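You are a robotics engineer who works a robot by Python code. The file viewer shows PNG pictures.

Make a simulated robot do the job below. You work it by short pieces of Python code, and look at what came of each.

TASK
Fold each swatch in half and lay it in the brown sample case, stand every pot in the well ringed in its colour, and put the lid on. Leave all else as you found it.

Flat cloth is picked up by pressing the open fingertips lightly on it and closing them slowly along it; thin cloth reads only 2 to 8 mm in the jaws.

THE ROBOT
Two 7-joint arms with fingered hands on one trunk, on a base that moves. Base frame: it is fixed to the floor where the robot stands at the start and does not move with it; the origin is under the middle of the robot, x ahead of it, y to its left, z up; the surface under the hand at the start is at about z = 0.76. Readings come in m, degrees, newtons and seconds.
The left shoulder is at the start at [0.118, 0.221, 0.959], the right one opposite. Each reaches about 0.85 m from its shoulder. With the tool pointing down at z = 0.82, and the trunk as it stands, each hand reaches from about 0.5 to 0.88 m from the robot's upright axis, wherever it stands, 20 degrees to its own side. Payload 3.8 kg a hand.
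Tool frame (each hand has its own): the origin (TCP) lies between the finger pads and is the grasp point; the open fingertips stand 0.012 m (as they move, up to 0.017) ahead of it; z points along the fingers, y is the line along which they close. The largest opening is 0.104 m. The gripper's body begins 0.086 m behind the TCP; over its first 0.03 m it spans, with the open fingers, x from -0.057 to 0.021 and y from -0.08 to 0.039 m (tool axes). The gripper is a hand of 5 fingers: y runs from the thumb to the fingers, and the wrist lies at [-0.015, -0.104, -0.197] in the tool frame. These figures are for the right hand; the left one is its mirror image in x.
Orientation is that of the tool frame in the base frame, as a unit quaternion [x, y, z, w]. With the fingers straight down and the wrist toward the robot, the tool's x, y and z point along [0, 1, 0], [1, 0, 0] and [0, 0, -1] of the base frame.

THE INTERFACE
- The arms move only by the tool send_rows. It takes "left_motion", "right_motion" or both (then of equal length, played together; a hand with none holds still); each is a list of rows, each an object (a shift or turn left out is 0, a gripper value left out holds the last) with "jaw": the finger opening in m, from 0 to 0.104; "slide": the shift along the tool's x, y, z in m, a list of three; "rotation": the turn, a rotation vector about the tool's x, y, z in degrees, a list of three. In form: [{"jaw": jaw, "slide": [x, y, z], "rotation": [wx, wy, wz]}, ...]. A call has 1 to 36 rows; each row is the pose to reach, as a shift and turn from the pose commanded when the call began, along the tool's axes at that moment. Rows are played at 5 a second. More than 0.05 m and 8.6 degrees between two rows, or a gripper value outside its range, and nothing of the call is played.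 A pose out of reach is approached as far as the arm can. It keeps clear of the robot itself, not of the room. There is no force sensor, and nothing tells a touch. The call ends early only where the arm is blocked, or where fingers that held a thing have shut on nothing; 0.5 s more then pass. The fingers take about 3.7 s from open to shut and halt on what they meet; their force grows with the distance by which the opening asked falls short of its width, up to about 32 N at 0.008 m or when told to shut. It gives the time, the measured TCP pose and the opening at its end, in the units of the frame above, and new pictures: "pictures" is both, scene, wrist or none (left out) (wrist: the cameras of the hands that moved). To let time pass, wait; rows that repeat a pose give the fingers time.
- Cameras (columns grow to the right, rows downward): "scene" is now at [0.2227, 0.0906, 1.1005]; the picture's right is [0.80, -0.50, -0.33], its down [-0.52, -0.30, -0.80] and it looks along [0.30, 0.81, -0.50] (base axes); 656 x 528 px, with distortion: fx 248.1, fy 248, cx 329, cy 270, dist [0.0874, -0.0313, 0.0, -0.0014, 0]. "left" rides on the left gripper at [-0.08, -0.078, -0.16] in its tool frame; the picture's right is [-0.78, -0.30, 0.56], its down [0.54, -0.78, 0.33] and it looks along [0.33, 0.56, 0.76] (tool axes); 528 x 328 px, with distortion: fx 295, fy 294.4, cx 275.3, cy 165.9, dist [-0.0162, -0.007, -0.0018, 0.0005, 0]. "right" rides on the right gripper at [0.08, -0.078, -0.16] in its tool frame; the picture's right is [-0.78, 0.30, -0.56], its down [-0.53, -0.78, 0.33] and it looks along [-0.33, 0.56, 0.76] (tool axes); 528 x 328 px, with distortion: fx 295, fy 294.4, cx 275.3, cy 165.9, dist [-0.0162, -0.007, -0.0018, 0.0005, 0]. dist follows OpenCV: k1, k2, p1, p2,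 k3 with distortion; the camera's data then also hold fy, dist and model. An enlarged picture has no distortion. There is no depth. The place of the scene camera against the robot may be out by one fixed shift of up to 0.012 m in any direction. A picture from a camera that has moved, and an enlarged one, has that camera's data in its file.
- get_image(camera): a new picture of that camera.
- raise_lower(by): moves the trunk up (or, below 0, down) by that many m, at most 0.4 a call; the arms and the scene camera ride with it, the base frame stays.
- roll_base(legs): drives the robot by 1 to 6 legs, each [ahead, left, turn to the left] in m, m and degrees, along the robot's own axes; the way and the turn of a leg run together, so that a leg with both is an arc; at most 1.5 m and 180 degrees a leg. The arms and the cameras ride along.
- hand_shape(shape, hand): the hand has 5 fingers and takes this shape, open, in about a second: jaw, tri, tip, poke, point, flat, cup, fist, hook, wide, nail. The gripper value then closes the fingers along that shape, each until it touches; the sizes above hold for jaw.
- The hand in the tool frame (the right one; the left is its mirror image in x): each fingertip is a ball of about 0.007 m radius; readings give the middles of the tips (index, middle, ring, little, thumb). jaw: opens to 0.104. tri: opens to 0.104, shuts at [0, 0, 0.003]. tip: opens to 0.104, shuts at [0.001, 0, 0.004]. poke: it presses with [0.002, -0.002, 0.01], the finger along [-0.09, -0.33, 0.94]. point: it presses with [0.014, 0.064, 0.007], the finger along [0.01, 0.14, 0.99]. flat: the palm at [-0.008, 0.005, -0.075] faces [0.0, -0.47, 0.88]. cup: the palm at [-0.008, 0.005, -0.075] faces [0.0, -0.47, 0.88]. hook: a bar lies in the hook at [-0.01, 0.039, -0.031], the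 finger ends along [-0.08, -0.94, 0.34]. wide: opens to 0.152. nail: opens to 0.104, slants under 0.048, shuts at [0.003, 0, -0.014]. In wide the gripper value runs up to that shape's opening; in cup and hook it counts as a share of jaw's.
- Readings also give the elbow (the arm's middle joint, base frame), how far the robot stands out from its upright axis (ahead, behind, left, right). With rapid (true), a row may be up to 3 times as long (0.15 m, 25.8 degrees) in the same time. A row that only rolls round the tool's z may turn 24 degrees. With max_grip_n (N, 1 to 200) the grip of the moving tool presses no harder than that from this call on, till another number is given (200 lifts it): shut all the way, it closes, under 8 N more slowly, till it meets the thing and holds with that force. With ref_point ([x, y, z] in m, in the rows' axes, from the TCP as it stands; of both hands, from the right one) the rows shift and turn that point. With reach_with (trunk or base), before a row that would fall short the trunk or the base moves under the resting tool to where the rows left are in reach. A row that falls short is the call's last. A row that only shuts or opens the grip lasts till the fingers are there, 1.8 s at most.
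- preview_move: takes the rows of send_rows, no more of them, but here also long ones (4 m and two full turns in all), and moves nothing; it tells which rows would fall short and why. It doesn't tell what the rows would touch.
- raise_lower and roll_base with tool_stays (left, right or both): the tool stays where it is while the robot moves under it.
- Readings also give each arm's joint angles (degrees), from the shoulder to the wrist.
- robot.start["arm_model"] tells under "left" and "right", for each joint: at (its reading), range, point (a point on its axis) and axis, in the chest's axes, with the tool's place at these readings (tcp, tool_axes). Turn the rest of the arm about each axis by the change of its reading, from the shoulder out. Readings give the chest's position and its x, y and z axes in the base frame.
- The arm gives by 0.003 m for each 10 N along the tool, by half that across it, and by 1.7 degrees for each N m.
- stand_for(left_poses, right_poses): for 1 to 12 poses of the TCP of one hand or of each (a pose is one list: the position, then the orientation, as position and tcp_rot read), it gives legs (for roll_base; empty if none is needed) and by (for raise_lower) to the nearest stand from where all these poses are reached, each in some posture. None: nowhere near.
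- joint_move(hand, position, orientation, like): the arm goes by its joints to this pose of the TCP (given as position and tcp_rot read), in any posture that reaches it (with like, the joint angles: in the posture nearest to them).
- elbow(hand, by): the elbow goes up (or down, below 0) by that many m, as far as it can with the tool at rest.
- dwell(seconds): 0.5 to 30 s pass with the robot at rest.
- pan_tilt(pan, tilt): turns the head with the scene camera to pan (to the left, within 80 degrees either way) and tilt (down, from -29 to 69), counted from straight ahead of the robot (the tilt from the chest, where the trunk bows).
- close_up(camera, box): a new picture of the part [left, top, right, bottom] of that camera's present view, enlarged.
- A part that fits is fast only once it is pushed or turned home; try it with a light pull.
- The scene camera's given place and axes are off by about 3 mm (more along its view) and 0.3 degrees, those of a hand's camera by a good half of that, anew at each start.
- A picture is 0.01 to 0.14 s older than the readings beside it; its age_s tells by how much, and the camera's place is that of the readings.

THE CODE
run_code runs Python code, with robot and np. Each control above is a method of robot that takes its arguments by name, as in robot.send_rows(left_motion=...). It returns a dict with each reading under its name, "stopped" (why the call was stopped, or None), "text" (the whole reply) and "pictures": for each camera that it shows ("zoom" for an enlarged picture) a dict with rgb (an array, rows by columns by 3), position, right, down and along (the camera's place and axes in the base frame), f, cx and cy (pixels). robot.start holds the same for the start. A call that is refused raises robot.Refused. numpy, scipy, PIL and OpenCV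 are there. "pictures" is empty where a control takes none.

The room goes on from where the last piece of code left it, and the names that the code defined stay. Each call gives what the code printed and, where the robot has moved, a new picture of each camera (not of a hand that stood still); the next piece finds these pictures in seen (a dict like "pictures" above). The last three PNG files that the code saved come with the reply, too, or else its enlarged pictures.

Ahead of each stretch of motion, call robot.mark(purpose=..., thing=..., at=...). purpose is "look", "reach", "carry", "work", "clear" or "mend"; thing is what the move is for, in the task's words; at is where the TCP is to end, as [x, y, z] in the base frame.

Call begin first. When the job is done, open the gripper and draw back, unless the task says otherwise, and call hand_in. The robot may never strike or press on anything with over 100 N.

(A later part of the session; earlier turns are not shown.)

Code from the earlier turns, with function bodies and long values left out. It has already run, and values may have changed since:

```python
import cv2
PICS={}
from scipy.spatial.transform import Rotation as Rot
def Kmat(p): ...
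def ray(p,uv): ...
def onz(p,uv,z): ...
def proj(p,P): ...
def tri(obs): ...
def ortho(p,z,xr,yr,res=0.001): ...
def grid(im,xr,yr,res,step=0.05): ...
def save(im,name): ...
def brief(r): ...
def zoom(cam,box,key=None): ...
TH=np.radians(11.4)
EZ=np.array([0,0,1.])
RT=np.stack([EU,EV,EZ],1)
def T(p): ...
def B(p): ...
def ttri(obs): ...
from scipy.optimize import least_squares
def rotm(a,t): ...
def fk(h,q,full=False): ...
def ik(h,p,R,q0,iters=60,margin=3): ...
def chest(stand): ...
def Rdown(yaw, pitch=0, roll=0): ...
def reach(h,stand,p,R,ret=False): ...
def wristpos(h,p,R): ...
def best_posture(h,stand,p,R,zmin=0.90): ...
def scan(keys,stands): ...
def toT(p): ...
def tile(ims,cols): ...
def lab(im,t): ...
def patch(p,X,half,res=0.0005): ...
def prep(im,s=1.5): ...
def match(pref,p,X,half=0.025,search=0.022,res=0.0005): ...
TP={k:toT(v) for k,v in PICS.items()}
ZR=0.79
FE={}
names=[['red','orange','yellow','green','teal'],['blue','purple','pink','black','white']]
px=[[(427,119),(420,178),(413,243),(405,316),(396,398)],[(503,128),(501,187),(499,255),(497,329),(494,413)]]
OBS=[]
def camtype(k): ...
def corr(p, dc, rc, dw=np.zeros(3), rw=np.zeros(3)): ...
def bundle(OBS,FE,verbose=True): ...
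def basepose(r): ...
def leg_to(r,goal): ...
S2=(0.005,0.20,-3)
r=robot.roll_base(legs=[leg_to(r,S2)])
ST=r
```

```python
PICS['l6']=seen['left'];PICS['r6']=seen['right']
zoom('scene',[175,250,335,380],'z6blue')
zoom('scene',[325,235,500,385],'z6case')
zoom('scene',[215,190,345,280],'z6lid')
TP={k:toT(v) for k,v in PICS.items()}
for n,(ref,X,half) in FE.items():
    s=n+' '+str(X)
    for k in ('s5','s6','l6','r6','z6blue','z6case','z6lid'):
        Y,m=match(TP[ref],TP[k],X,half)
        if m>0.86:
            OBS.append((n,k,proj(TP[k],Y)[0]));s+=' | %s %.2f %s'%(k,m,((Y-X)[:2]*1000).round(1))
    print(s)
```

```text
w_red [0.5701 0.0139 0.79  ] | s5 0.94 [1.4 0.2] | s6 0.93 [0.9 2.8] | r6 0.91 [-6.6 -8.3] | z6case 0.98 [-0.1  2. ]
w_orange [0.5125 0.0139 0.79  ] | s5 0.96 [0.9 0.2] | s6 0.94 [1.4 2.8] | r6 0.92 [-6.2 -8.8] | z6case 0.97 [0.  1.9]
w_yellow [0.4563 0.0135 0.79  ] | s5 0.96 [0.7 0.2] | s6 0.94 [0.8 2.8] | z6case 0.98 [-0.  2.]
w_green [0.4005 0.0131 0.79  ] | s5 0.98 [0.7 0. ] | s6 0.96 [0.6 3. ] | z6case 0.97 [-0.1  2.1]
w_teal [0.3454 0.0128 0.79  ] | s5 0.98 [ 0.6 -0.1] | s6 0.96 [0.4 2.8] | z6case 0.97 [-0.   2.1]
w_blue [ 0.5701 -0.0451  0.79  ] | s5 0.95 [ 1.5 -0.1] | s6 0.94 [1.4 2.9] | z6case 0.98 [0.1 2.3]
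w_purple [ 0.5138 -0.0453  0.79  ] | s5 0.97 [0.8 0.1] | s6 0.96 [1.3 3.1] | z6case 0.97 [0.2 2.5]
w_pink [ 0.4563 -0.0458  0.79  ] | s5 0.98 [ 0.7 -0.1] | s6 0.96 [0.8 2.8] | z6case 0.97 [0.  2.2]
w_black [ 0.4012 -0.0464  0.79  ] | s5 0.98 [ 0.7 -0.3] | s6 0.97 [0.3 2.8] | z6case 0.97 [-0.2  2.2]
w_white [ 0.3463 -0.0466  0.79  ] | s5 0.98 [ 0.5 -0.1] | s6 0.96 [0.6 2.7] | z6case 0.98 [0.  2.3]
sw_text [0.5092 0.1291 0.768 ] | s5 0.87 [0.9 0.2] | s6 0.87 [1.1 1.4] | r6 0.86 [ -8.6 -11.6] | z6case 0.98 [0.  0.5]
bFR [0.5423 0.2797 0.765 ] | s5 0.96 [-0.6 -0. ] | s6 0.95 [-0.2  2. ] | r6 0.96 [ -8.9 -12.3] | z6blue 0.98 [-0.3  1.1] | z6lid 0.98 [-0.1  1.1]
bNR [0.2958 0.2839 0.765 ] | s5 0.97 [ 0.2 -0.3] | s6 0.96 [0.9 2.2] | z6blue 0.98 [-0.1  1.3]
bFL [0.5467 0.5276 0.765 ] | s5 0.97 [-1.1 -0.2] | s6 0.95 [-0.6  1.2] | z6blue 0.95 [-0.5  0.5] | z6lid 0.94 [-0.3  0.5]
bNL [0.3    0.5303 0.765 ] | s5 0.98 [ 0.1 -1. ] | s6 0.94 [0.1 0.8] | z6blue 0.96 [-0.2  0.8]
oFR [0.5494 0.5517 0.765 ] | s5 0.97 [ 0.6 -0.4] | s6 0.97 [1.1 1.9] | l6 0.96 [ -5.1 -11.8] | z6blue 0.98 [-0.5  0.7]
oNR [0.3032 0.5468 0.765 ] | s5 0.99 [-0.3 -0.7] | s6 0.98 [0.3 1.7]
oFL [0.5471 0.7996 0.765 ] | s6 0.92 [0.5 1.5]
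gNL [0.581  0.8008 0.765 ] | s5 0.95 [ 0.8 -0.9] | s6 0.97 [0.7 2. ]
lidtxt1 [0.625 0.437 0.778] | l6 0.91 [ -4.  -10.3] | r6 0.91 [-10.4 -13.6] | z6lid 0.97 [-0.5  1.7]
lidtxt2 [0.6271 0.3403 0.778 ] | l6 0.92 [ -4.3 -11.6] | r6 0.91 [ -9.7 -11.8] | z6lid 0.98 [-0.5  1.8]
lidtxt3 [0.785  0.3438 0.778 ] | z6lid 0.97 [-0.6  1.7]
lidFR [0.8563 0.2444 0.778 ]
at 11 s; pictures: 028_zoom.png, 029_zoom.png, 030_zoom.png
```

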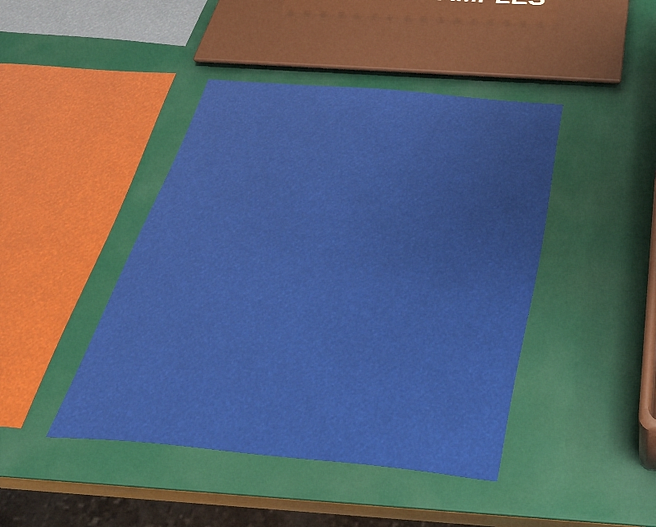

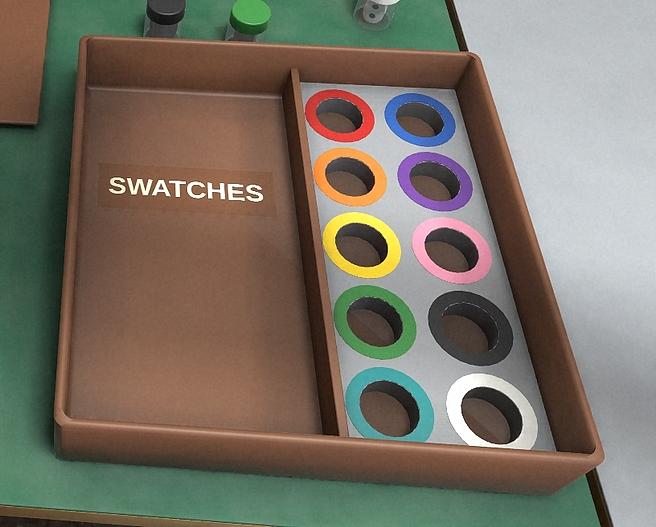

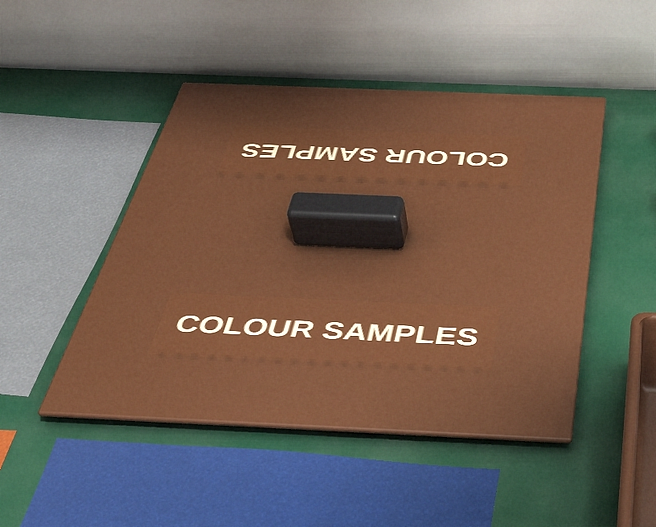

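```python
HEAD={k:(-0.1 if (k[1] in '012345') else 8.2) for k in PICS}
def bundle(OBS,FE,verbose=True,sw=0.007,sc=(0.002,0.002,0.003)):
    fn=[n for n in FE if sum(o[0]==n for o in OBS)>=2]
    hk=sorted({o[1] for o in OBS if camtype(o[1])!='s'})
    n0=21+6*len(hk)
    x0=np.r_[np.zeros(n0),np.concatenate([FE[n][1] for n in fn])]
    d=np.radians(1)
    sig=np.r_[[sw]*3,sc,[0.2*d]*3,([0.0012]*3+[0.12*d]*3)*2,([0.002]*3+[0.2*d]*3)*len(hk)]
    keys=sorted({o[1] for o in OBS})
    grp={k:([fn.index(o[0]) for o in OBS if o[1]==k and o[0] in fn],np.array([o[2] for o in OBS if o[1]==k and o[0] in fn])) for k in keys}
    def cam(x,k):
        t=camtype(k)
        if t=='s': return corr(TP[k],x[3:6],x[6:9],rotm(EZ,np.radians(HEAD[k])-TH)@x[0:3])
        o=9 if t=='l' else 15;j=21+6*hk.index(k)
        return corr(TP[k],x[o:o+3],x[o+3:o+6],x[j:j+3],x[j+3:j+6])
    def res(x):
        X=x[n0:].reshape(-1,3);out=[]
        for k,(ii,uv) in grp.items():
            if len(ii): out.append(((proj(cam(x,k),X[ii])-uv)/(0.2+0.1*TP[k]['f']/270)).ravel())
        zw=[X[i,2] for i,n in enumerate(fn) if n.startswith('w_')];zc=[X[i,2] for i,n in enumerate(fn) if n[1:] in('FR','NR','FL','NL')]
        return np.r_[np.concatenate(out),x[:n0]/sig,(zw-np.mean(zw))/0.0002,(zc-np.mean(zc))/0.0007]
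    S=least_squares(res,x0,x_scale=0.001,loss='soft_l1')
    x=S.x;C=np.linalg.inv(S.jac.T@S.jac);sd=np.sqrt(np.diag(C))
    print('cost',S.cost,len(S.fun));print('scene robot-axes',x[:3],sd[:3],'cam',x[3:6],np.degrees(x[6:9]))
    if verbose:
        print('L',x[9:12],np.degrees(x[12:15]),'R',x[15:18],np.degrees(x[18:21]))
        for i,k in enumerate(hk):print(k,x[21+6*i:24+6*i],np.degrees(x[24+6*i:27+6*i]))
        for i,n in enumerate(fn):print(n,x[n0+3*i:n0+3*i+3],sd[n0+3*i:n0+3*i+3])
    return x,{n:x[n0+3*i:n0+3*i+3] for i,n in enumerate(fn)}
_=bundle(OBS,FE,False,0.0001,(0.008,)*3)
xb,XF=bundle(OBS,FE)
def SC(p,heading=None):
    if heading is None: heading=ST['robot x, y, heading'][2]
    return corr(toT(p),xb[3:6],xb[6:9],rotm(EZ,np.radians(heading)-TH)@xb[0:3])
def HC(p,h):
    o=9 if h[0]=='l' else 15
    return corr(toT(p),xb[o:o+3],xb[o+3:o+6])
CP={k:(SC(v,HEAD[k]) if camtype(k)=='s' else HC(v,k)) for k,v in PICS.items()}
print('rim FL',tri([(CP['z6case'],(81,36)),(CP['z3case'],(193,31))]))
print('rim FR',tri([(CP['z6case'],(477,53)),(CP['z3case'],(562,67))]))
print('rim NL',tri([(CP['z6case'],(52,427)),(CP['z3case'],(59,383))]))
print('rim NR',tri([(CP['z6case'],(607,462)),(CP['z3case'],(571,468))]))
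print('divider far top',tri([(CP['z6case'],(294,69)),(CP['z3case'],(389,73))]))
print('floor FL',tri([(CP['z6case'],(88,90)),(CP['z3case'],(205,80))]))
```

```text
cost 67.41494202843634 333
scene robot-axes [-0. -0. -0.] [0.0001 0.0001 0.0001] cam [ 0.0008 -0.0016 -0.0031] [-0.203   0.1389  0.0654]
cost 56.31025411466851 333
scene robot-axes [-0.003  -0.0052 -0.0015] [0.0019 0.001  0.0028] cam [ 0.0009 -0.001  -0.0029] [-0.2633  0.2489  0.1538]
L [-0.0003  0.0005  0.0048] [-0.0629 -0.0465  0.0415] R [-0.0003 -0.0009 -0.0027] [ 0.0361 -0.022   0.398 ]
l0 [ 0.0013 -0.0002 -0.0003] [-0.0084 -0.0103 -0.0383]
l2 [ 0.      0.0018 -0.0015] [0.1123 0.0488 0.0257]
l6 [ 0.0003  0.0011 -0.0011] [0.155  0.0296 0.0562]
r0 [0.0001 0.0016 0.0007] [ 0.0511 -0.1172 -0.0384]
r2 [-0.0001  0.0011  0.0008] [ 0.1008 -0.0202 -0.04  ]
r6 [0.0001 0.0005 0.0015] [ 0.0975 -0.0665 -0.1051]
w_red [0.5664 0.0053 0.7852] [0.0026 0.0015 0.0031]
w_orange [0.5086 0.0054 0.7852] [0.0025 0.0015 0.0031]
w_yellow [0.452  0.0052 0.7852] [0.0024 0.0015 0.0031]
w_green [0.3959 0.0051 0.7852] [0.0023 0.0014 0.0031]
w_teal [0.3403 0.0049 0.7852] [0.0022 0.0014 0.0031]
w_blue [ 0.5664 -0.0542  0.7852] [0.0026 0.0016 0.0031]
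w_purple [ 0.5098 -0.0542  0.7852] [0.0025 0.0015 0.0031]
w_pink [ 0.4519 -0.0546  0.7852] [0.0024 0.0015 0.0031]
w_black [ 0.3962 -0.0552  0.7852] [0.0023 0.0015 0.0031]
w_white [ 0.3409 -0.055   0.7852] [0.0022 0.0014 0.0031]
sw_text [0.5024 0.1207 0.7677] [0.0025 0.0015 0.0032]
bFR [0.5376 0.2721 0.7618] [0.0025 0.0015 0.0031]
bNR [0.2909 0.2782 0.7612] [0.0021 0.0013 0.0031]
bFL [0.5428 0.5205 0.7614] [0.0025 0.0016 0.0031]
bNL [0.2959 0.5253 0.7614] [0.0022 0.0015 0.0031]
oFR [0.5463 0.5452 0.7611] [0.0025 0.0016 0.0031]
oNR [0.2993 0.5425 0.761 ] [0.0022 0.0016 0.0031]
oFL [0.5449 0.7936 0.7611] [0.0027 0.0021 0.0031]
gNL [0.579  0.7946 0.7611] [0.0028 0.0022 0.0031]
lidtxt1 [0.6242 0.4317 0.7711] [0.0027 0.0016 0.0031]
lidtxt2 [0.6255 0.3341 0.7718] [0.0027 0.0016 0.0031]
lidtxt3 [0.7845 0.3365 0.7712] [0.0035 0.0018 0.0034]
rim FL (array([0.606 , 0.2045, 0.8165]), [0.0003, 0.0003])
rim FR (array([ 0.6082, -0.0947,  0.8166]), [0.0002, 0.0002])
rim NL (array([0.3041, 0.206 , 0.8126]), [0.0007, 0.0007])
rim NR (array([ 0.3028, -0.093 ,  0.8222]), [0.0001, 0.0001])
divider far top (array([0.5973, 0.0393, 0.8003]), [0.0001, 0.0001])
floor FL (array([0.5939, 0.1971, 0.7685]), [0.0007, 0.0007])
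at 11 s; pictures: none, as the robot has not moved
```

```python
from scipy.spatial.transform import Slerp
CMD={}
def meas(r,h): return T(r[h+'_position']),RT.T@Rot.from_quat(r[h+'_tcp_rot']).as_matrix()
def sync(r,hands=('left','right')):
    for h in hands:
        p,R=meas(r,h);CMD[h]=[p,R,CMD[h][2] if h in CMD else 0.104]
sync(ST)
def ease(n):
    t=np.arange(1,n+1)/n; return 0.5*t+0.5*(0.5-0.5*np.cos(np.pi*t))
def spline(h,wps,n,jaw=None,jf=(0,1),start=None,e=True):
    # wps: list of (p,R); smooth path from the commanded pose through them in n rows
    from scipy.interpolate import PchipInterpolator as PI
    s0=start or CMD[h]
    ps=np.array([s0[0]]+[w[0] for w in wps],float);Rs=Rot.from_matrix(np.array([s0[1]]+[w[1] for w in wps]))
    d=np.maximum(np.maximum(np.linalg.norm(np.diff(ps,axis=0),axis=1)/0.05,np.degrees((Rs[1:]*Rs[:-1].inv()).magnitude())/8.6),1e-4)
    s=np.r_[0,np.cumsum(d)]/d.sum();t=np.clip(ease(n) if e else np.arange(1,n+1)/n,0,1)
    Pp=PI(s,ps)(t);RR=Slerp(np.r_[s[:-1],1.0],Rs)(t).as_matrix()
    j0=s0[2];j1=j0 if jaw is None else jaw
    J=j0+(j1-j0)*np.clip((np.arange(1,n+1)/n-jf[0])/(jf[1]-jf[0]),0,1)
    return [[Pp[i],RR[i],float(J[i])] for i in range(n)]
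def torows(h,path):
    p0,R0,_=CMD[h];rows=[];pp,Rp=p0,R0
    for p,R,j in path:
        a=np.degrees(Rot.from_matrix(Rp.T@R).magnitude());dd=np.linalg.norm(p-pp)
        if dd>0.0499 or a>8.59: print('BIG STEP',h,len(rows),round(dd,3),round(a,1))
        pp,Rp=p,R
        rows.append(dict(jaw=round(float(j),4),slide=[round(float(x),5) for x in R0.T@(np.array(p)-p0)],rotation=[round(float(x),3) for x in np.degrees(Rot.from_matrix(R0.T@R).as_rotvec())]))
    return rows
def prev(left=None,right=None):
    kw={}
    if left: kw['left_motion']=torows('left',left)
    if right: kw['right_motion']=torows('right',right)
    print(robot.preview_move(**kw)['text'])
def status(r,hands=('left','right')):
    print('t',r['time'],'stopped',r['stopped'],[(k,r[k]) for k in r if k not in robot.start and k!='pictures'])
    for h in hands:
        p,R=meas(r,h)
        print(h,'p',p,'err mm',((p-CMD[h][0])*1000).round(1),'rot err',np.degrees(Rot.from_matrix(R@CMD[h][1].T).as_rotvec()).round(1),'w',r[h+'_gripper_width'],'q',r[h+'_joint angles'],'elb',T(r[h+'_elbow']).round(2))
        print('   tips',r[h+'_fingertips'])
    print('chest',T(r['chest position']),'base',basepose(r))
def go(left=None,right=None,quiet=False,**kw):
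    global ST
    if left: kw['left_motion']=torows('left',left)
    if right: kw['right_motion']=torows('right',right)
    r=robot.send_rows(**kw);ST=r;hs=[]
    for h,pa in (('left',left),('right',right)):
        if pa: CMD[h]=[np.array(pa[-1][0],float),pa[-1][1],pa[-1][2]];hs.append(h)
    if not quiet or r['stopped']: status(r,hs)
    return r
def mark(purpose,thing,p): robot.mark(purpose=purpose,thing=thing,at=[round(float(x),4) for x in B(p)])
print(CMD['left'][0],CMD['right'][0])
pL=np.array([0.497,0.3973,0.80]);pR=np.array([0.332,0.4010,0.80])
RL=Rdown(-90-1.3);RR_=Rdown(90-1.3)
L=spline('left',[(pL+[0,0.06,0.07],Rdown(-72)),(pL,RL)],18,jaw=0.052)
R=spline('right',[(pR+[0.01,-0.06,0.09],Rdown(68)),(pR,RR_)],18,jaw=0.052)
prev(L,R)
```

```text
[0.4201 0.6351 1.097 ] [0.4334 0.1527 1.1044]
every row is in reach
left fingertips at the last pose, as now bent (base frame): [[0.412, 0.431, 0.797], [0.429, 0.433, 0.796], [0.446, 0.435, 0.8], [0.46, 0.441, 0.819], [0.398, 0.547, 0.798]]
right fingertips at the last pose, as now bent (base frame): [[0.229, 0.516, 0.797], [0.246, 0.52, 0.796], [0.263, 0.523, 0.8], [0.278, 0.524, 0.819], [0.256, 0.402, 0.798]]
at 11 s; pictures: scene
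```

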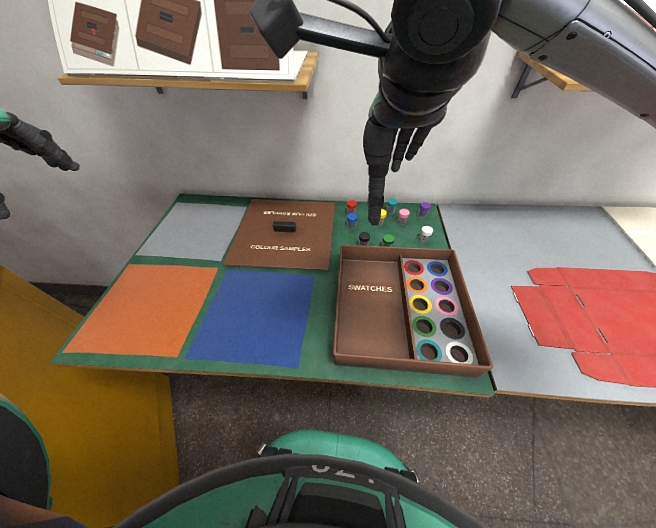

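```python
mark('reach','blue swatch',pL)
r=go(L,R)
```

```text
t 15.5 stopped None [("left joints allow a turn about the tool's z of", [120.0, -110.0]), ("right joints allow a turn about the tool's z of", [100.0, -60.0])]
left p [0.497  0.4002 0.7994] err mm [-0.   2.9 -0.6] rot err [0.1 0.1 0.1] w 0.0529 q [31.9, 38.2, -23.9, 82.1, 79.1, -84.7, -74.6] elb [0.19 0.58 0.99]
   tips [[-0.0059, 0.0338, 0.0031], [0.0111, 0.0334, 0.0044], [0.0265, 0.0344, 0.0], [0.0422, 0.0349, -0.012], [0.0002, -0.0339, 0.0034]]
right p [0.332  0.4025 0.7994] err mm [ 0.   1.5 -0.6] rot err [-0.1  0.  -0.1] w 0.0517 q [70.6, 1.6, -98.4, 86.6, 67.8, -43.4, -4.1] elb [ 0.29 -0.02  1.06]
   tips [[0.0066, 0.0329, 0.0043], [-0.011, 0.0327, 0.0037], [-0.0274, 0.033, -0.0003], [-0.042, 0.0361, -0.0121], [0.0006, -0.0326, 0.0028]]
chest [0.0025 0.1968 1.1953] base [ 0.001   0.1924 -3.2   ]
at 16 s; pictures: scene, right, left
```

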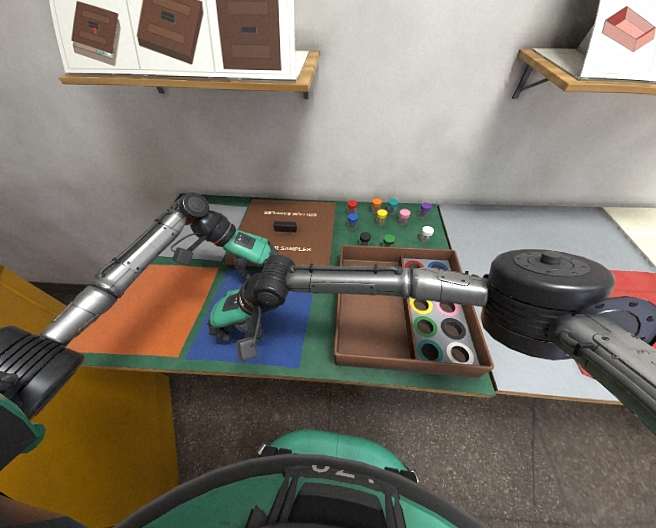

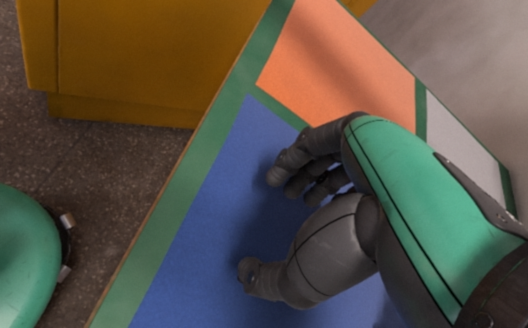

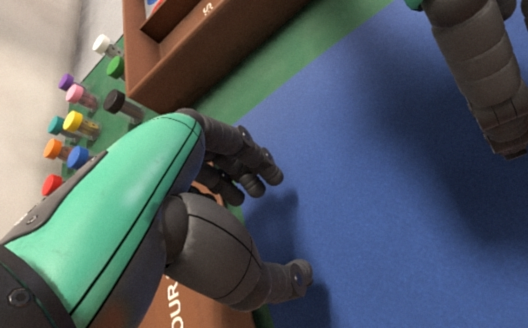

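```python
PICS['l7']=seen['left'];PICS['r7']=seen['right'];PICS['s7']=seen['scene']
for k in ('l7','r7'): CP[k]=HC(PICS[k],k)
CP['s7']=SC(PICS['s7'])
def draw(im,ur,vr,res,pts,col=(255,0,0),closed=True):
    q=np.array([[(vr[1]-p[1])/res,(ur[1]-p[0])/res] for p in pts])
    cv2.polylines(im,[np.round(q*16).astype(np.int32)],closed,col,1,cv2.LINE_AA,4);return im
ur=(0.24,0.6);vr=(0.18,0.62);res=0.0007
ims=[]
for k in ('l7','r7','s7','z6blue'):
    im=grid(ortho(CP[k],0.7614,ur,vr,res),ur,vr,res);draw(im,ur,vr,res,[XF[n] for n in ('bFR','bNR','bNL','bFL')]);ims.append(lab(im,k))
save(tile(ims,2),'o1.png')
TP={k:toT(v) for k,v in PICS.items()}
for n,(ref,X,half) in FE.items():
    for k in ('l7','r7'):
        Y,m=match(TP[ref],TP[k],X,half)
        if m>0.86: print(n,k,m,onz(CP[k],proj(TP[k],Y),0.7614)[0]-XF.get(n,0))
```

```text
bNL r7 0.9880980849266052 [-0.007  -0.0063  0.    ]
oNR r7 0.9914016723632812 [-0.0076 -0.0068  0.0004]
at 16 s; pictures: o1.png
```

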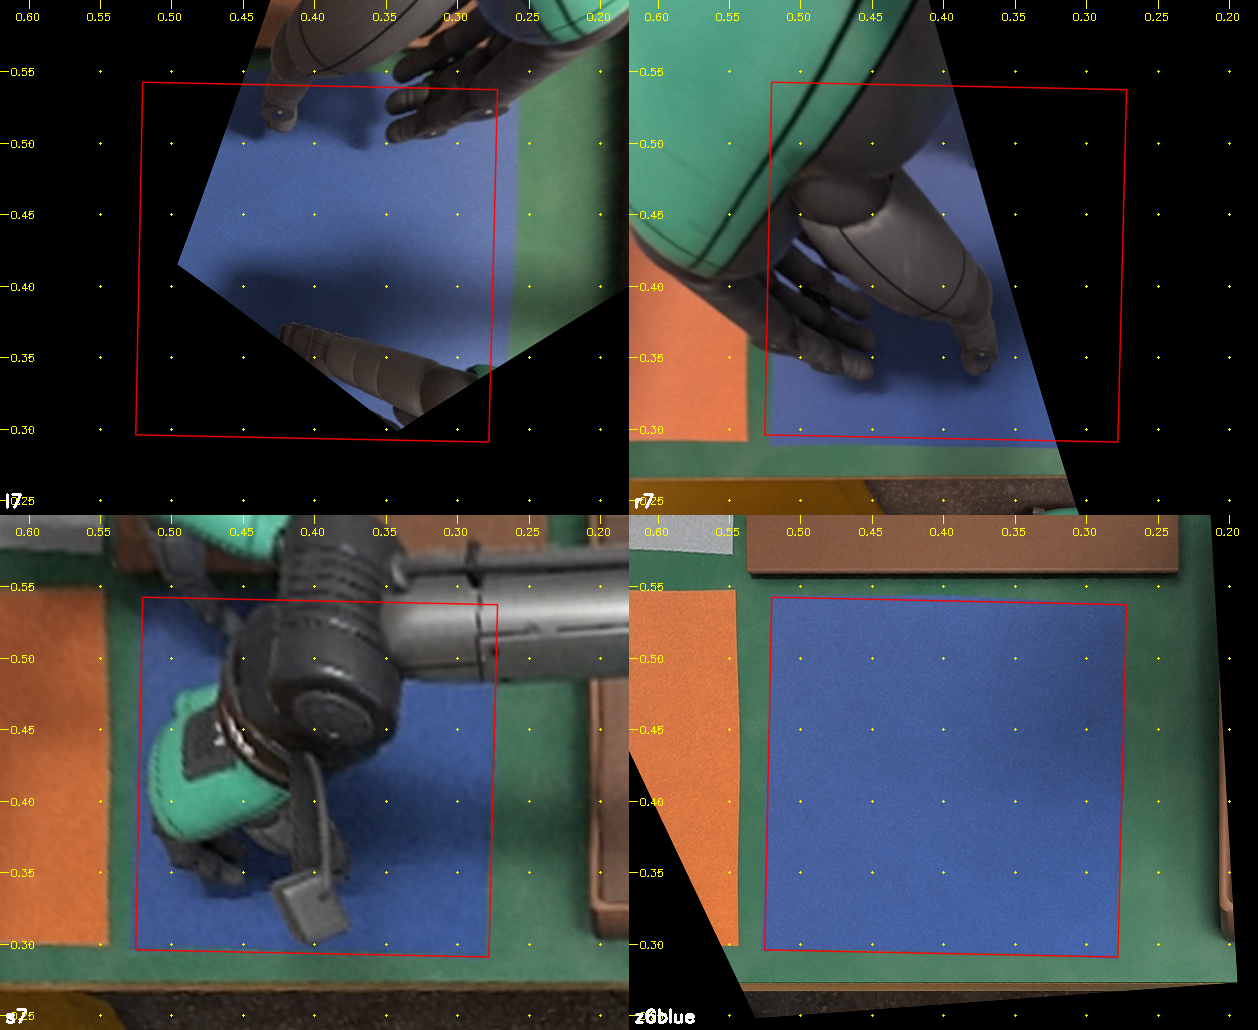

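```python
def tipsT(r,h):
    p,R=meas(r,h);return p+np.array(r[h+'_fingertips'])@R.T
def overlay(p,pts,rad=0.007,col=(255,0,0),im=None,scale=1):
    im=(p['rgb'] if im is None else im).copy()
    for X in pts:
        uv=proj(p,X)[0];d=(X-p['position'])@p['along']
        cv2.circle(im,(int(round((uv[0]*scale+(scale-1)/2)*16)),int(round((uv[1]*scale+(scale-1)/2)*16))),max(int(rad/d*p['f']*scale*16),16),col,1,cv2.LINE_AA,4)
    return im
def gam(im,g=0.6): return (255*(im/255.)**g).astype(np.uint8)
z=zoom('scene',[190,270,290,370],'z7');zl=zoom('left',[180,110,380,328],'zl7');zr=zoom('right',[180,110,380,328],'zr7')
ims=[overlay(SC(z),tipsT(ST,'right'),im=gam(z['rgb']))]
ims.append(overlay(toT(zl),np.r_[tipsT(ST,'left'),tipsT(ST,'right')],im=gam(zl['rgb'])))
ims.append(overlay(toT(zr),tipsT(ST,'right'),im=gam(zr['rgb'])))
l7=toT(PICS['l7']);ims.append(overlay(l7,np.r_[tipsT(ST,'left'),tipsT(ST,'right')],im=gam(l7['rgb'])))
save(tile(ims,2),'o1.png')
```

```text
at 16 s; pictures: o1.png
```

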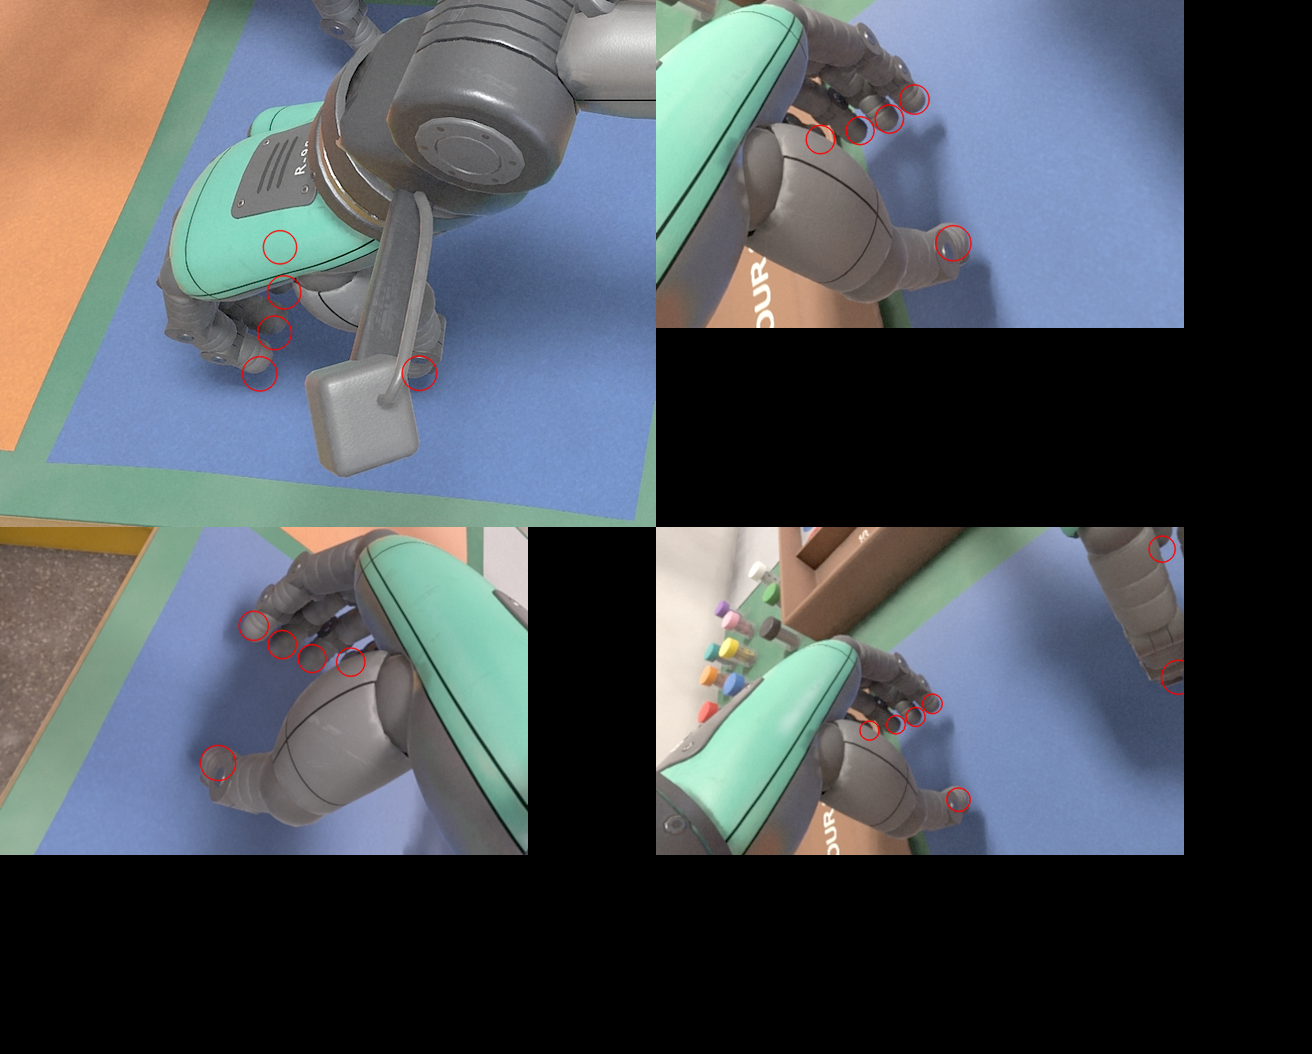

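```python
z=zoom('scene',[335,190,445,260],'z7pots');zl=zoom('left',[40,20,170,210],'zl7pots');zl2=zoom('left',[100,0,400,186],'zl7case')
```

```text
at 16 s; pictures: 038_zoom.png, 039_zoom.png, 040_zoom.png
```

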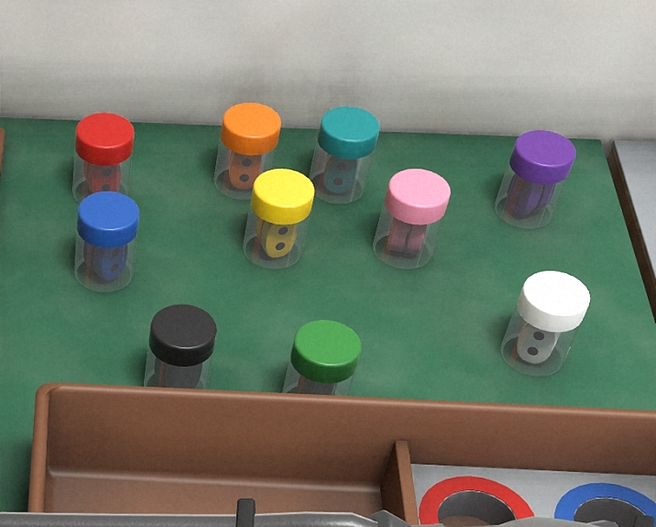

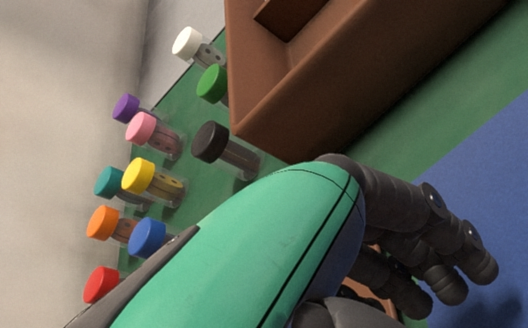

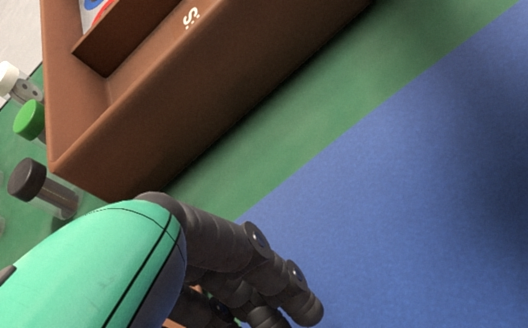

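```python
from scipy.ndimage import map_coordinates
from scipy.optimize import minimize
ANG=np.linspace(0,2*np.pi,72,endpoint=False);CIR=np.stack([np.cos(ANG),np.sin(ANG),0*ANG],1)
def cyl_outline(p,c,rad,hh,n=80,axisR=np.eye(3)):
    Pp=np.r_[c+(rad*CIR+[0,0,hh/2])@axisR.T,c+(rad*CIR-[0,0,hh/2])@axisR.T]
    uv=proj(p,Pp).astype(np.float32);H=cv2.convexHull(uv,clockwise=False)[:,0].astype(float);H=np.r_[H,H[:1]]
    s=np.r_[0,np.cumsum(np.linalg.norm(np.diff(H,axis=0),axis=1))];t=np.linspace(0,s[-1],n,endpoint=False)
    Q=np.stack([np.interp(t,s,H[:,0]),np.interp(t,s,H[:,1])],1)
    tg=np.roll(Q,-1,0)-np.roll(Q,1,0);N=np.stack([tg[:,1],-tg[:,0]],1);N/=np.linalg.norm(N,axis=1,keepdims=True)
    return Q,N
_FI={}
def fimg(p,s=0.7):
    k=(id(p['rgb']),s)
    if k not in _FI: _FI[k]=(p['rgb'],cv2.GaussianBlur((255*(p['rgb']/255.)**0.7).astype(np.float32),(0,0),s))
    return _FI[k][1]
def samp(F,Q):
    return np.stack([map_coordinates(F[...,c],[Q[...,1].ravel(),Q[...,0].ravel()],order=1,mode='nearest') for c in range(3)],-1).reshape(Q.shape[:-1]+(3,))
def edge_score(F,Q,N,w=0.9):
    return np.sqrt(np.linalg.norm(samp(F,Q+w*N)-samp(F,Q-w*N),axis=-1)+1).mean(-1)
def find_cap(p,c,rad,hh,search=0.016):
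    Q,N=cyl_outline(p,c,rad,hh);F=fimg(p);d=(c-p['position'])@p['along'];S=search/d*p['f']
    H,W=F.shape[:2];c2=proj(p,c)[0]
    if d<0.02 or not(8<c2[0]<W-8 and 8<c2[1]<H-8): return None,0
    st=max(0.5,S/20);g=np.arange(-S,S+0.01,st);G=np.stack(np.meshgrid(g,g),-1).reshape(-1,2)
    sc=edge_score(F,Q[None]+G[:,None],N[None],max(0.9,st));o=G[np.argmax(sc)]
    R=minimize(lambda o:-edge_score(F,Q+o,N),o,method='Nelder-Mead',options=dict(xatol=0.02,fatol=1e-4,initial_simplex=o+np.array([[0,0],[0.6,0],[0,0.6]])))
    return c2+R.x,-R.fun
capz={'red':(105,139),'blue':(108,219),'orange':(251,129),'teal':(349,132),'yellow':(283,196),'pink':(418,196),'purple':(543,156),'white':(554,301),'black':(183,335),'green':(326,351)}
p=SC(PICS['z7pots']);F=fimg(p)
CAP={}
for n,q in capz.items():
    c=onz(p,q,0.803)[0]
    def f(x): 
        Q,N=cyl_outline(p,c+[x[0]/1e3,x[1]/1e3,0],x[2]/1e3,x[3]/1e3);return -edge_score(F,Q,N)
    R=minimize(f,[0,0,15.5,12],method='Nelder-Mead',options=dict(initial_simplex=np.array([0,0,15.5,12])+np.r_[np.zeros((1,4)),np.eye(4)*0.8]))
    CAP[n]=c+[R.x[0]/1e3,R.x[1]/1e3,0];print(n,CAP[n],R.x[2:],-R.fun)
print('white bottom centre',onz(p,(536,352),0.761),'blue bottom',onz(p,(104,271),0.761), 'pink',onz(p,(404,246),0.761))
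```

```text
red [0.8065 0.1778 0.803 ] [15.6347 11.0377] 7.881857872009277
blue [0.7399 0.1748 0.803 ] [15.6153 11.2645] 7.028693199157715
orange [0.8203 0.0985 0.803 ] [15.551  11.3848] 7.377392768859863
teal [0.8203 0.0458 0.803 ] [15.6235 10.9808] 6.464991092681885
yellow [0.764  0.0843 0.803 ] [15.6438 11.2585] 9.99791145324707
pink [0.7684 0.0143 0.803 ] [15.6082 11.3486] 9.530492782592773
purple [ 0.8055 -0.0556  0.803 ] [15.6815 11.1176] 6.2926554679870605
white [ 0.6927 -0.043   0.803 ] [15.7471 11.1146] 10.50920295715332
black [0.6571 0.1375 0.803 ] [15.5718 11.0124] 7.8451385498046875
green [0.6507 0.07   0.803 ] [15.5756 11.3228] 6.148327827453613
white bottom centre [[ 0.7002 -0.0479  0.761 ]] blue bottom [[0.7473 0.1742 0.761 ]] pink [[0.7781 0.011  0.761 ]]
at 16 s; pictures: none, as the robot has not moved
```

```python
TP={k:toT(v) for k,v in PICS.items()}
for k in PICS: HEAD[k]=(-0.1 if [c for c in k if c.isdigit()][0] in '012345' else 8.2)
def camtype(k):
    if k[0]=='z': return k[1] if k[1] in 'lr' else 's'
    return k[0]
CP={k:(SC(v,HEAD[k]) if camtype(k)=='s' else toT(v)) for k,v in PICS.items()}
OBS=[o for o in OBS if not o[0].startswith('c_')]
vis={'z7pots':list(capz),'z3pots':list(capz),'s0':['red','blue','orange','teal','yellow','black'],'s2':list(capz),'r2':['blue','yellow','teal','pink','purple','white','black','green'],'r0':['white'],'l2':['red','blue','orange','yellow','black','green'],'r6':['red','blue','orange','yellow','black','green'],'l7':['white','black','pink','yellow','orange','blue','purple','teal']}
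for n,q in capz.items():
    c=onz(CP['z7pots'],q,0.797)[0];FE['c_'+n]=('z7pots',c,0);s=n
    for k,l in vis.items():
        if n in l:
            uv,sc=find_cap(CP[k],c if k!='l7' else c+[-0.003,-0.01,0],0.0157,0.0112,0.012)
            if uv is not None:
                OBS.append(('c_'+n,k,uv));s+=' | %s %.1f %s'%(k,sc,((onz(CP[k],uv,0.797)[0]-c)[:2]*1000).round(1))
    print(s)
for n in ('bNL','oNR'):
    ref,X,half=FE[n];Y,m=match(TP[ref],TP['r7'],X,half);OBS.append((n,'r7',proj(TP['r7'],Y)[0]))
```

```text
red | z7pots 7.9 [0.3 0.4] | z3pots 8.0 [0.2 0.7] | s0 7.8 [0.3 1.6] | s2 7.8 [0.7 1.7] | l2 7.8 [ 5.  -8.5] | r6 7.3 [-4.2 -0.9]
blue | z7pots 7.0 [0.1 0.3] | z3pots 7.1 [0.1 0.5] | s0 6.8 [0.7 1.4] | s2 6.6 [0.7 1.3] | l2 6.3 [ 2.8 -8.7] | r6 6.0 [-4.4 -1.7] | l7 6.5 [10.1 -9.9]
orange | z7pots 7.3 [0.5 0.3] | z3pots 7.4 [0.4 0.6] | s0 7.0 [1.5 1.8] | s2 7.5 [1.1 1.3] | l2 7.4 [  4.1 -10.8] | r6 7.5 [-3.9 -0.4] | l7 5.9 [-30.8  18.4]
teal | z7pots 6.5 [-0.3  0.6] | z3pots 6.1 [-0.4  0.7] | s0 6.5 [0.1 1.9] | s2 6.0 [0.5 1.4] | r2 5.8 [-7.4 -1.9] | l7 7.2 [-20.5 -16.9]
yellow | z7pots 9.8 [-0.   0.4] | z3pots 9.9 [-0.   0.6] | s0 9.9 [0.4 1.4] | s2 10.1 [0.6 1.2] | r2 9.3 [-6.8 -2.7] | l2 9.4 [  3.7 -10.8] | r6 9.5 [-3.1 -0.7] | l7 5.7 [ 12.4 -26.5]
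pink | z7pots 9.4 [-0.1  0.4] | z3pots 9.6 [-0.1  0.7] | s2 9.9 [0.3 1.1] | r2 9.3 [-6.  -1.8] | l7 5.7 [ 22.8 -26.4]
purple | z7pots 6.2 [-0.5  0.5] | z3pots 6.2 [-0.6  0.6] | s2 5.9 [-0.3  1.1] | r2 6.4 [ 3.3 -1.3] | l7 6.9 [0.2 1.1]
white | z7pots 10.1 [0.1 0.4] | z3pots 10.7 [0.1 0.7] | s2 11.4 [0.4 1.1] | r2 10.5 [-4.3 -1.7] | r0 10.1 [-6.8 -1. ] | l7 5.1 [-1.6 -0.2]
black | z7pots 7.8 [0.1 0.4] | z3pots 7.8 [0.2 0.6] | s0 7.2 [0.2 1.6] | s2 7.3 [0.4 1.3] | r2 6.4 [-6.1 -4.3] | l2 6.6 [ 0.8 -8.3] | r6 6.0 [-3.6 -1.3] | l7 7.5 [ 20.4 -40.3]
green | z7pots 6.1 [-0.1  0.4] | z3pots 5.8 [0.  0.7] | s2 5.6 [0.3 1.1] | r2 4.7 [-5.7 -3.5] | l2 5.2 [ 0.2 -9.6] | r6 4.9 [ 2.9 -4.7]
at 16 s; pictures: none, as the robot has not moved
```

```python
def poly3(im,p,pts,col=(255,255,0),closed=True,scale=1,sub=8):
    pts=np.array(pts,float)
    if closed: pts=np.r_[pts,pts[:1]]
    Q=np.concatenate([a+(b-a)*np.linspace(0,1,sub)[:,None] for a,b in zip(pts[:-1],pts[1:])])
    ok=(Q-p['position'])@p['along']>0.02
    uv=proj(p,Q[ok])*scale+(scale-1)/2;uv=np.clip(uv,-3000,3000)
    cv2.polylines(im,[np.round(uv*16).astype(np.int32)],False,col,1,cv2.LINE_AA,4);return im
def up(p,s=2,g=0.7): return cv2.resize(gam(p['rgb'],g),None,fx=s,fy=s,interpolation=cv2.INTER_CUBIC)
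def poly2(im,Q,col=(255,0,0),scale=1):
    cv2.polylines(im,[np.round((Q*scale+(scale-1)/2)*16).astype(np.int32)],True,col,1,cv2.LINE_AA,4)
ims=[]
for k in ('zl7pots','l7'):
    p=CP[k];im=up(p)
    for n in capz: poly2(im,cyl_outline(p,FE['c_'+n][1],0.0157,0.0112)[0],scale=2)
    poly3(im,p,[[0.606,0.205,0.816],[0.606,-0.095,0.816],[0.304,-0.095,0.816],[0.304,0.205,0.816]],scale=2)
    poly3(im,p,[XF[n] for n in ('bFR','bNR','bNL','bFL')],scale=2)
    ims.append(im)
save(tile(ims,1),'o1.png')
```

```text
at 16 s; pictures: o1.png
```

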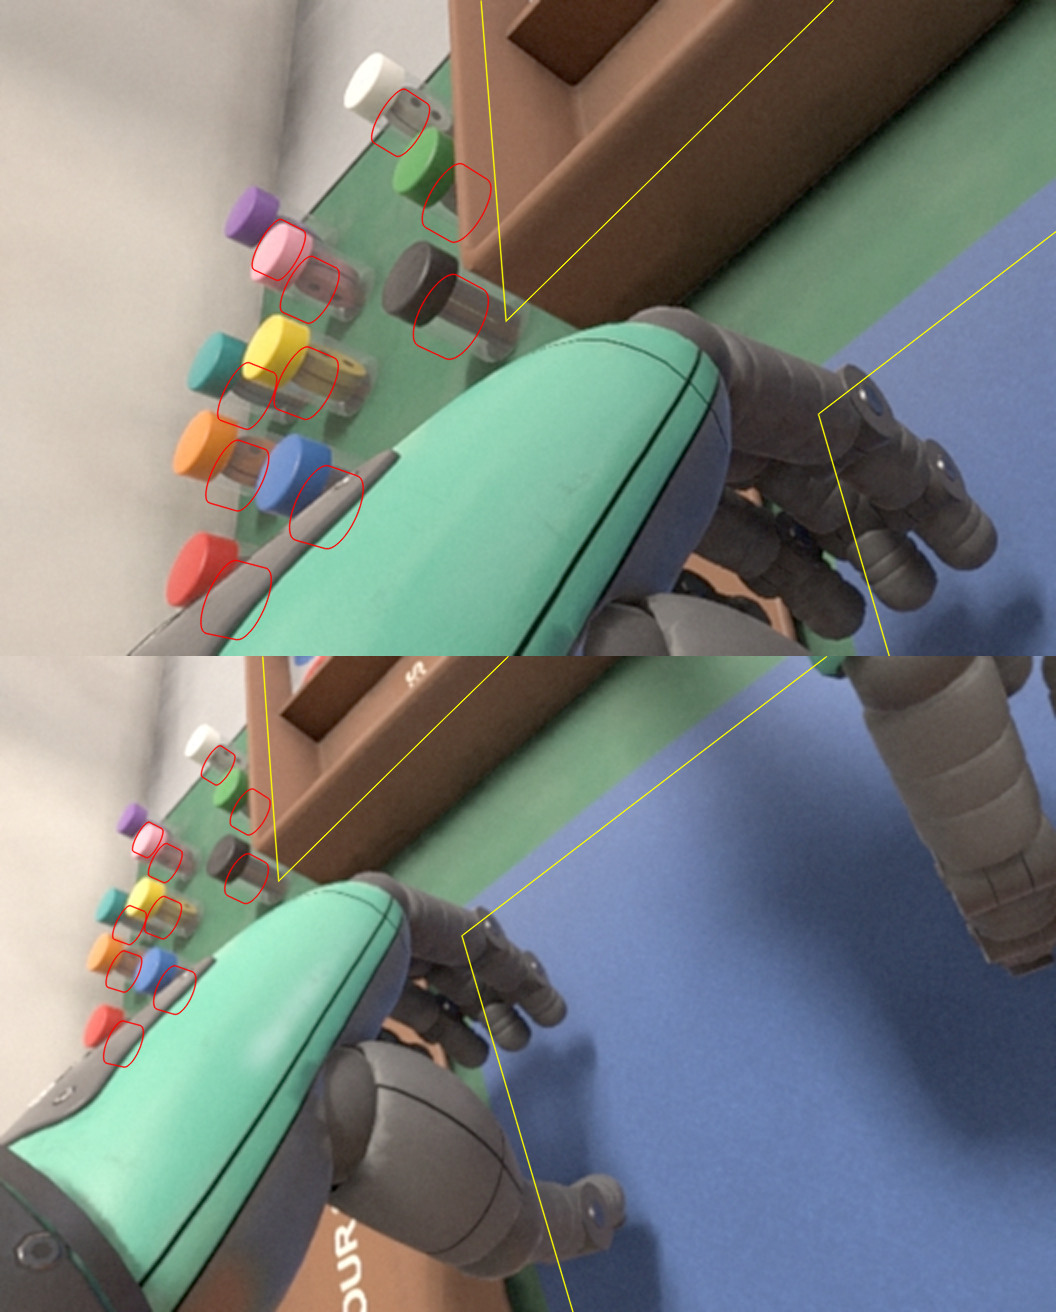

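```python
OBS=[o for o in OBS if not(o[0].startswith('c_') and o[1]=='l7') and not (o[0],o[1]) in [('c_purple','r2'),('c_green','r6')]]
man={'white':(187,42),'black':(210,141),'pink':(141,127),'yellow':(138,174),'orange':(102,222),'blue':(146,237),'purple':(126,107)}
for n,q in man.items():
    c=onz(CP['zl7pots'],q,0.803)[0];uv,sc=find_cap(CP['zl7pots'],c,0.0157,0.0112,0.004)
    X=onz(CP['zl7pots'],uv,0.803)[0];OBS.append(('c_'+n,'l7',proj(CP['l7'],X)[0]));print(n,uv,sc)
FE['rimFL']=('z7pots',np.array([0.603,0.202,0.816]),0)
OBS=[o for o in OBS if o[0]!='rimFL']
OBS+=[('rimFL','z7pots',np.array([42,388.])),('rimFL','z6case',np.array([85,38.])),('rimFL','z3case',np.array([196,34.])),('rimFL','l7',proj(CP['l7'],onz(CP['zl7pots'],(235,128),0.816))[0])]
def bundle(OBS,FE,verbose=True,sw=0.007,sc=(0.002,0.002,0.003),rotsh=1,sh=0.0025,sr=0.3):
    fn=[n for n in FE if sum(o[0]==n for o in OBS)>=2]
    hk=sorted({o[1] for o in OBS if camtype(o[1])!='s'})
    n0=24+6*len(hk)
    x0=np.r_[np.zeros(n0),np.concatenate([FE[n][1] for n in fn])]
    d=np.radians(1)
    sig=np.r_[[sw]*3,sc,[0.2*d]*3,([0.0012]*3+[0.12*d]*3)*2,[0.003,0.003,0.3*d],([sh]*3+[sr*d]*3)*len(hk)]
    keys=sorted({o[1] for o in OBS})
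    grp={k:([fn.index(o[0]) for o in OBS if o[1]==k and o[0] in fn],np.array([o[2] for o in OBS if o[1]==k and o[0] in fn])) for k in keys}
    def cam(x,k):
        t=camtype(k)
        if t=='s': c=corr(TP[k],x[3:6],x[6:9],rotm(EZ,rotsh*np.radians(HEAD[k])-TH)@x[0:3])
        else:
            o=9 if t=='l' else 15;j=24+6*hk.index(k)
            c=corr(TP[k],x[o:o+3],x[o+3:o+6],x[j:j+3],x[j+3:j+6])
        if HEAD[k]<1:
            c=corr(c,np.zeros(3),np.zeros(3),np.array([x[21],x[22],0])+np.cross([0,0,x[23]],c['position']),np.array([0,0,x[23]]))
        return c
    def res(x):
        X=x[n0:].reshape(-1,3);out=[]
        for k,(ii,uv) in grp.items():
            if len(ii): out.append(((proj(cam(x,k),X[ii])-uv)/(0.2+0.1*TP[k]['f']/270)).ravel())
        zw=[X[i,2] for i,n in enumerate(fn) if n.startswith('w_')];zc=[X[i,2] for i,n in enumerate(fn) if n[1:] in('FR','NR','FL','NL')];zp=[X[i,2] for i,n in enumerate(fn) if n.startswith('c_')]
        return np.r_[np.concatenate(out),x[:n0]/sig,(zw-np.mean(zw))/0.0002,(zc-np.mean(zc))/0.0007,(zp-np.mean(zp))/0.0002]
    S=least_squares(res,x0,x_scale=0.001,loss='soft_l1')
    x=S.x;C=np.linalg.inv(S.jac.T@S.jac);sd=np.sqrt(np.diag(C))
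    print('cost',S.cost,len(S.fun));print('scene robot-axes',x[:3],sd[:3],'cam',x[3:6],np.degrees(x[6:9]),'odo',x[21:23],np.degrees(x[23]))
    if verbose:
        print('L',x[9:12],np.degrees(x[12:15]),'R',x[15:18],np.degrees(x[18:21]))
        for i,k in enumerate(hk):print(k,x[24+6*i:27+6*i],np.degrees(x[27+6*i:30+6*i]))
        for i,n in enumerate(fn):print(n,x[n0+3*i:n0+3*i+3],sd[n0+3*i:n0+3*i+3])
    return x,{n:x[n0+3*i:n0+3*i+3] for i,n in enumerate(fn)},lambda k:cam(x,k)
_=bundle(OBS,FE,False,rotsh=0)
xb,XF,camf=bundle(OBS,FE)
```

```text
white [185.5929  42.0381] 5.368521690368652
black [210.4076 141.7664] 6.151638984680176
pink [139.0127 126.7122] 6.6783318519592285
yellow [136.5301 174.3603] 7.2321882247924805
orange [103.0982 223.0176] 6.031755447387695
blue [145.3324 237.6751] 6.322644233703613
purple [126.3742 109.1577] 6.499645233154297
cost 81.86932623971238 492
scene robot-axes [-0.0045 -0.0108 -0.0018] [0.0018 0.0016 0.0025] cam [ 0.0002 -0.001  -0.0035] [-0.1516  0.1813  0.0664] odo [-0.0002  0.    ] 0.00599766533018387
cost 82.2582057668462 492
scene robot-axes [-0.0054 -0.0102 -0.0016] [0.0018 0.0017 0.0025] cam [ 0.0003 -0.001  -0.0036] [-0.1525  0.1819  0.0678] odo [ 0.0012 -0.0009] 0.005195270241315021
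L [0.0006 0.0003 0.003 ] [-0.1356 -0.0022 -0.0157] R [ 0.0013  0.0001 -0.0024] [0.0048 0.014  0.2225]
l0 [ 0.0001 -0.0009 -0.0003] [-0.0433 -0.0517 -0.0783]
l2 [ 0.0007  0.0002 -0.0021] [0.119  0.1401 0.2273]
l6 [ 0.0003  0.0004 -0.0011] [0.1185 0.0433 0.0564]
l7 [ 0.0006  0.0002 -0.0083] [0.5174 0.0278 0.3533]
r0 [-0.0022  0.0009  0.0008] [ 0.0197 -0.301  -0.1136]
r2 [-0.0016 -0.0001  0.0027] [ 0.2104 -0.068  -0.1841]
r6 [ 0.0005 -0.0004  0.0029] [ 0.1688  0.0375 -0.1653]
r7 [0.0017 0.0008 0.0012] [ 0.1048 -0.0878 -0.1149]
w_red [0.5661 0.0012 0.7847] [0.0018 0.0017 0.0026]
w_orange [0.508  0.0014 0.7847] [0.0018 0.0017 0.0026]
w_yellow [0.4512 0.0012 0.7847] [0.0018 0.0017 0.0026]
w_green [0.3949 0.001  0.7847] [0.0018 0.0017 0.0026]
w_teal [0.339  0.0006 0.7847] [0.0017 0.0017 0.0026]
w_blue [ 0.5663 -0.0584  0.7847] [0.0019 0.0018 0.0026]
w_purple [ 0.5093 -0.0585  0.7847] [0.0018 0.0018 0.0026]
w_pink [ 0.4511 -0.0589  0.7847] [0.0018 0.0018 0.0026]
w_black [ 0.3953 -0.0596  0.7847] [0.0018 0.0018 0.0026]
w_white [ 0.3398 -0.0594  0.7847] [0.0017 0.0018 0.0026]
sw_text [0.502  0.1168 0.7664] [0.0018 0.0016 0.0027]
bFR [0.5369 0.2689 0.761 ] [0.0018 0.0015 0.0026]
bNR [0.289  0.2743 0.7606] [0.0017 0.0016 0.0026]
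bFL [0.5414 0.518  0.7611] [0.0019 0.0017 0.0026]
bNL [0.2938 0.5223 0.7607] [0.0017 0.0017 0.0026]
oFR [0.5449 0.5428 0.7608] [0.0018 0.0016 0.0027]
oNR [0.2968 0.5392 0.7607] [0.0017 0.0018 0.0026]
oFL [0.5431 0.7922 0.7607] [0.002  0.0021 0.0027]
gNL [0.5773 0.7933 0.7607] [0.002  0.0022 0.0027]
lidtxt1 [0.623  0.4291 0.7709] [0.0019 0.0016 0.0027]
lidtxt2 [0.6246 0.3313 0.7716] [0.0019 0.0016 0.0027]
lidtxt3 [0.7838 0.3339 0.7714] [0.003  0.0018 0.0032]
c_red [0.8135 0.1748 0.798 ] [0.0021 0.0016 0.0025]
c_blue [0.7461 0.1715 0.798 ] [0.002  0.0016 0.0025]
c_orange [0.8274 0.0944 0.798 ] [0.0021 0.0017 0.0025]
c_teal [0.8276 0.041  0.798 ] [0.0021 0.0017 0.0025]
c_yellow [0.7705 0.0797 0.7981] [0.002  0.0017 0.0025]
c_pink [0.7749 0.0089 0.7981] [0.002  0.0017 0.0025]
c_purple [ 0.813  -0.0618  0.7979] [0.0021 0.0018 0.0025]
c_white [ 0.6982 -0.0492  0.7981] [0.0019 0.0018 0.0025]
c_black [0.6621 0.1337 0.7978] [0.0019 0.0016 0.0025]
c_green [0.6553 0.0652 0.798 ] [0.0019 0.0017 0.0025]
rimFL [0.6002 0.1979 0.8198] [0.0018 0.0016 0.0026]
at 16 s; pictures: none, as the robot has not moved
```

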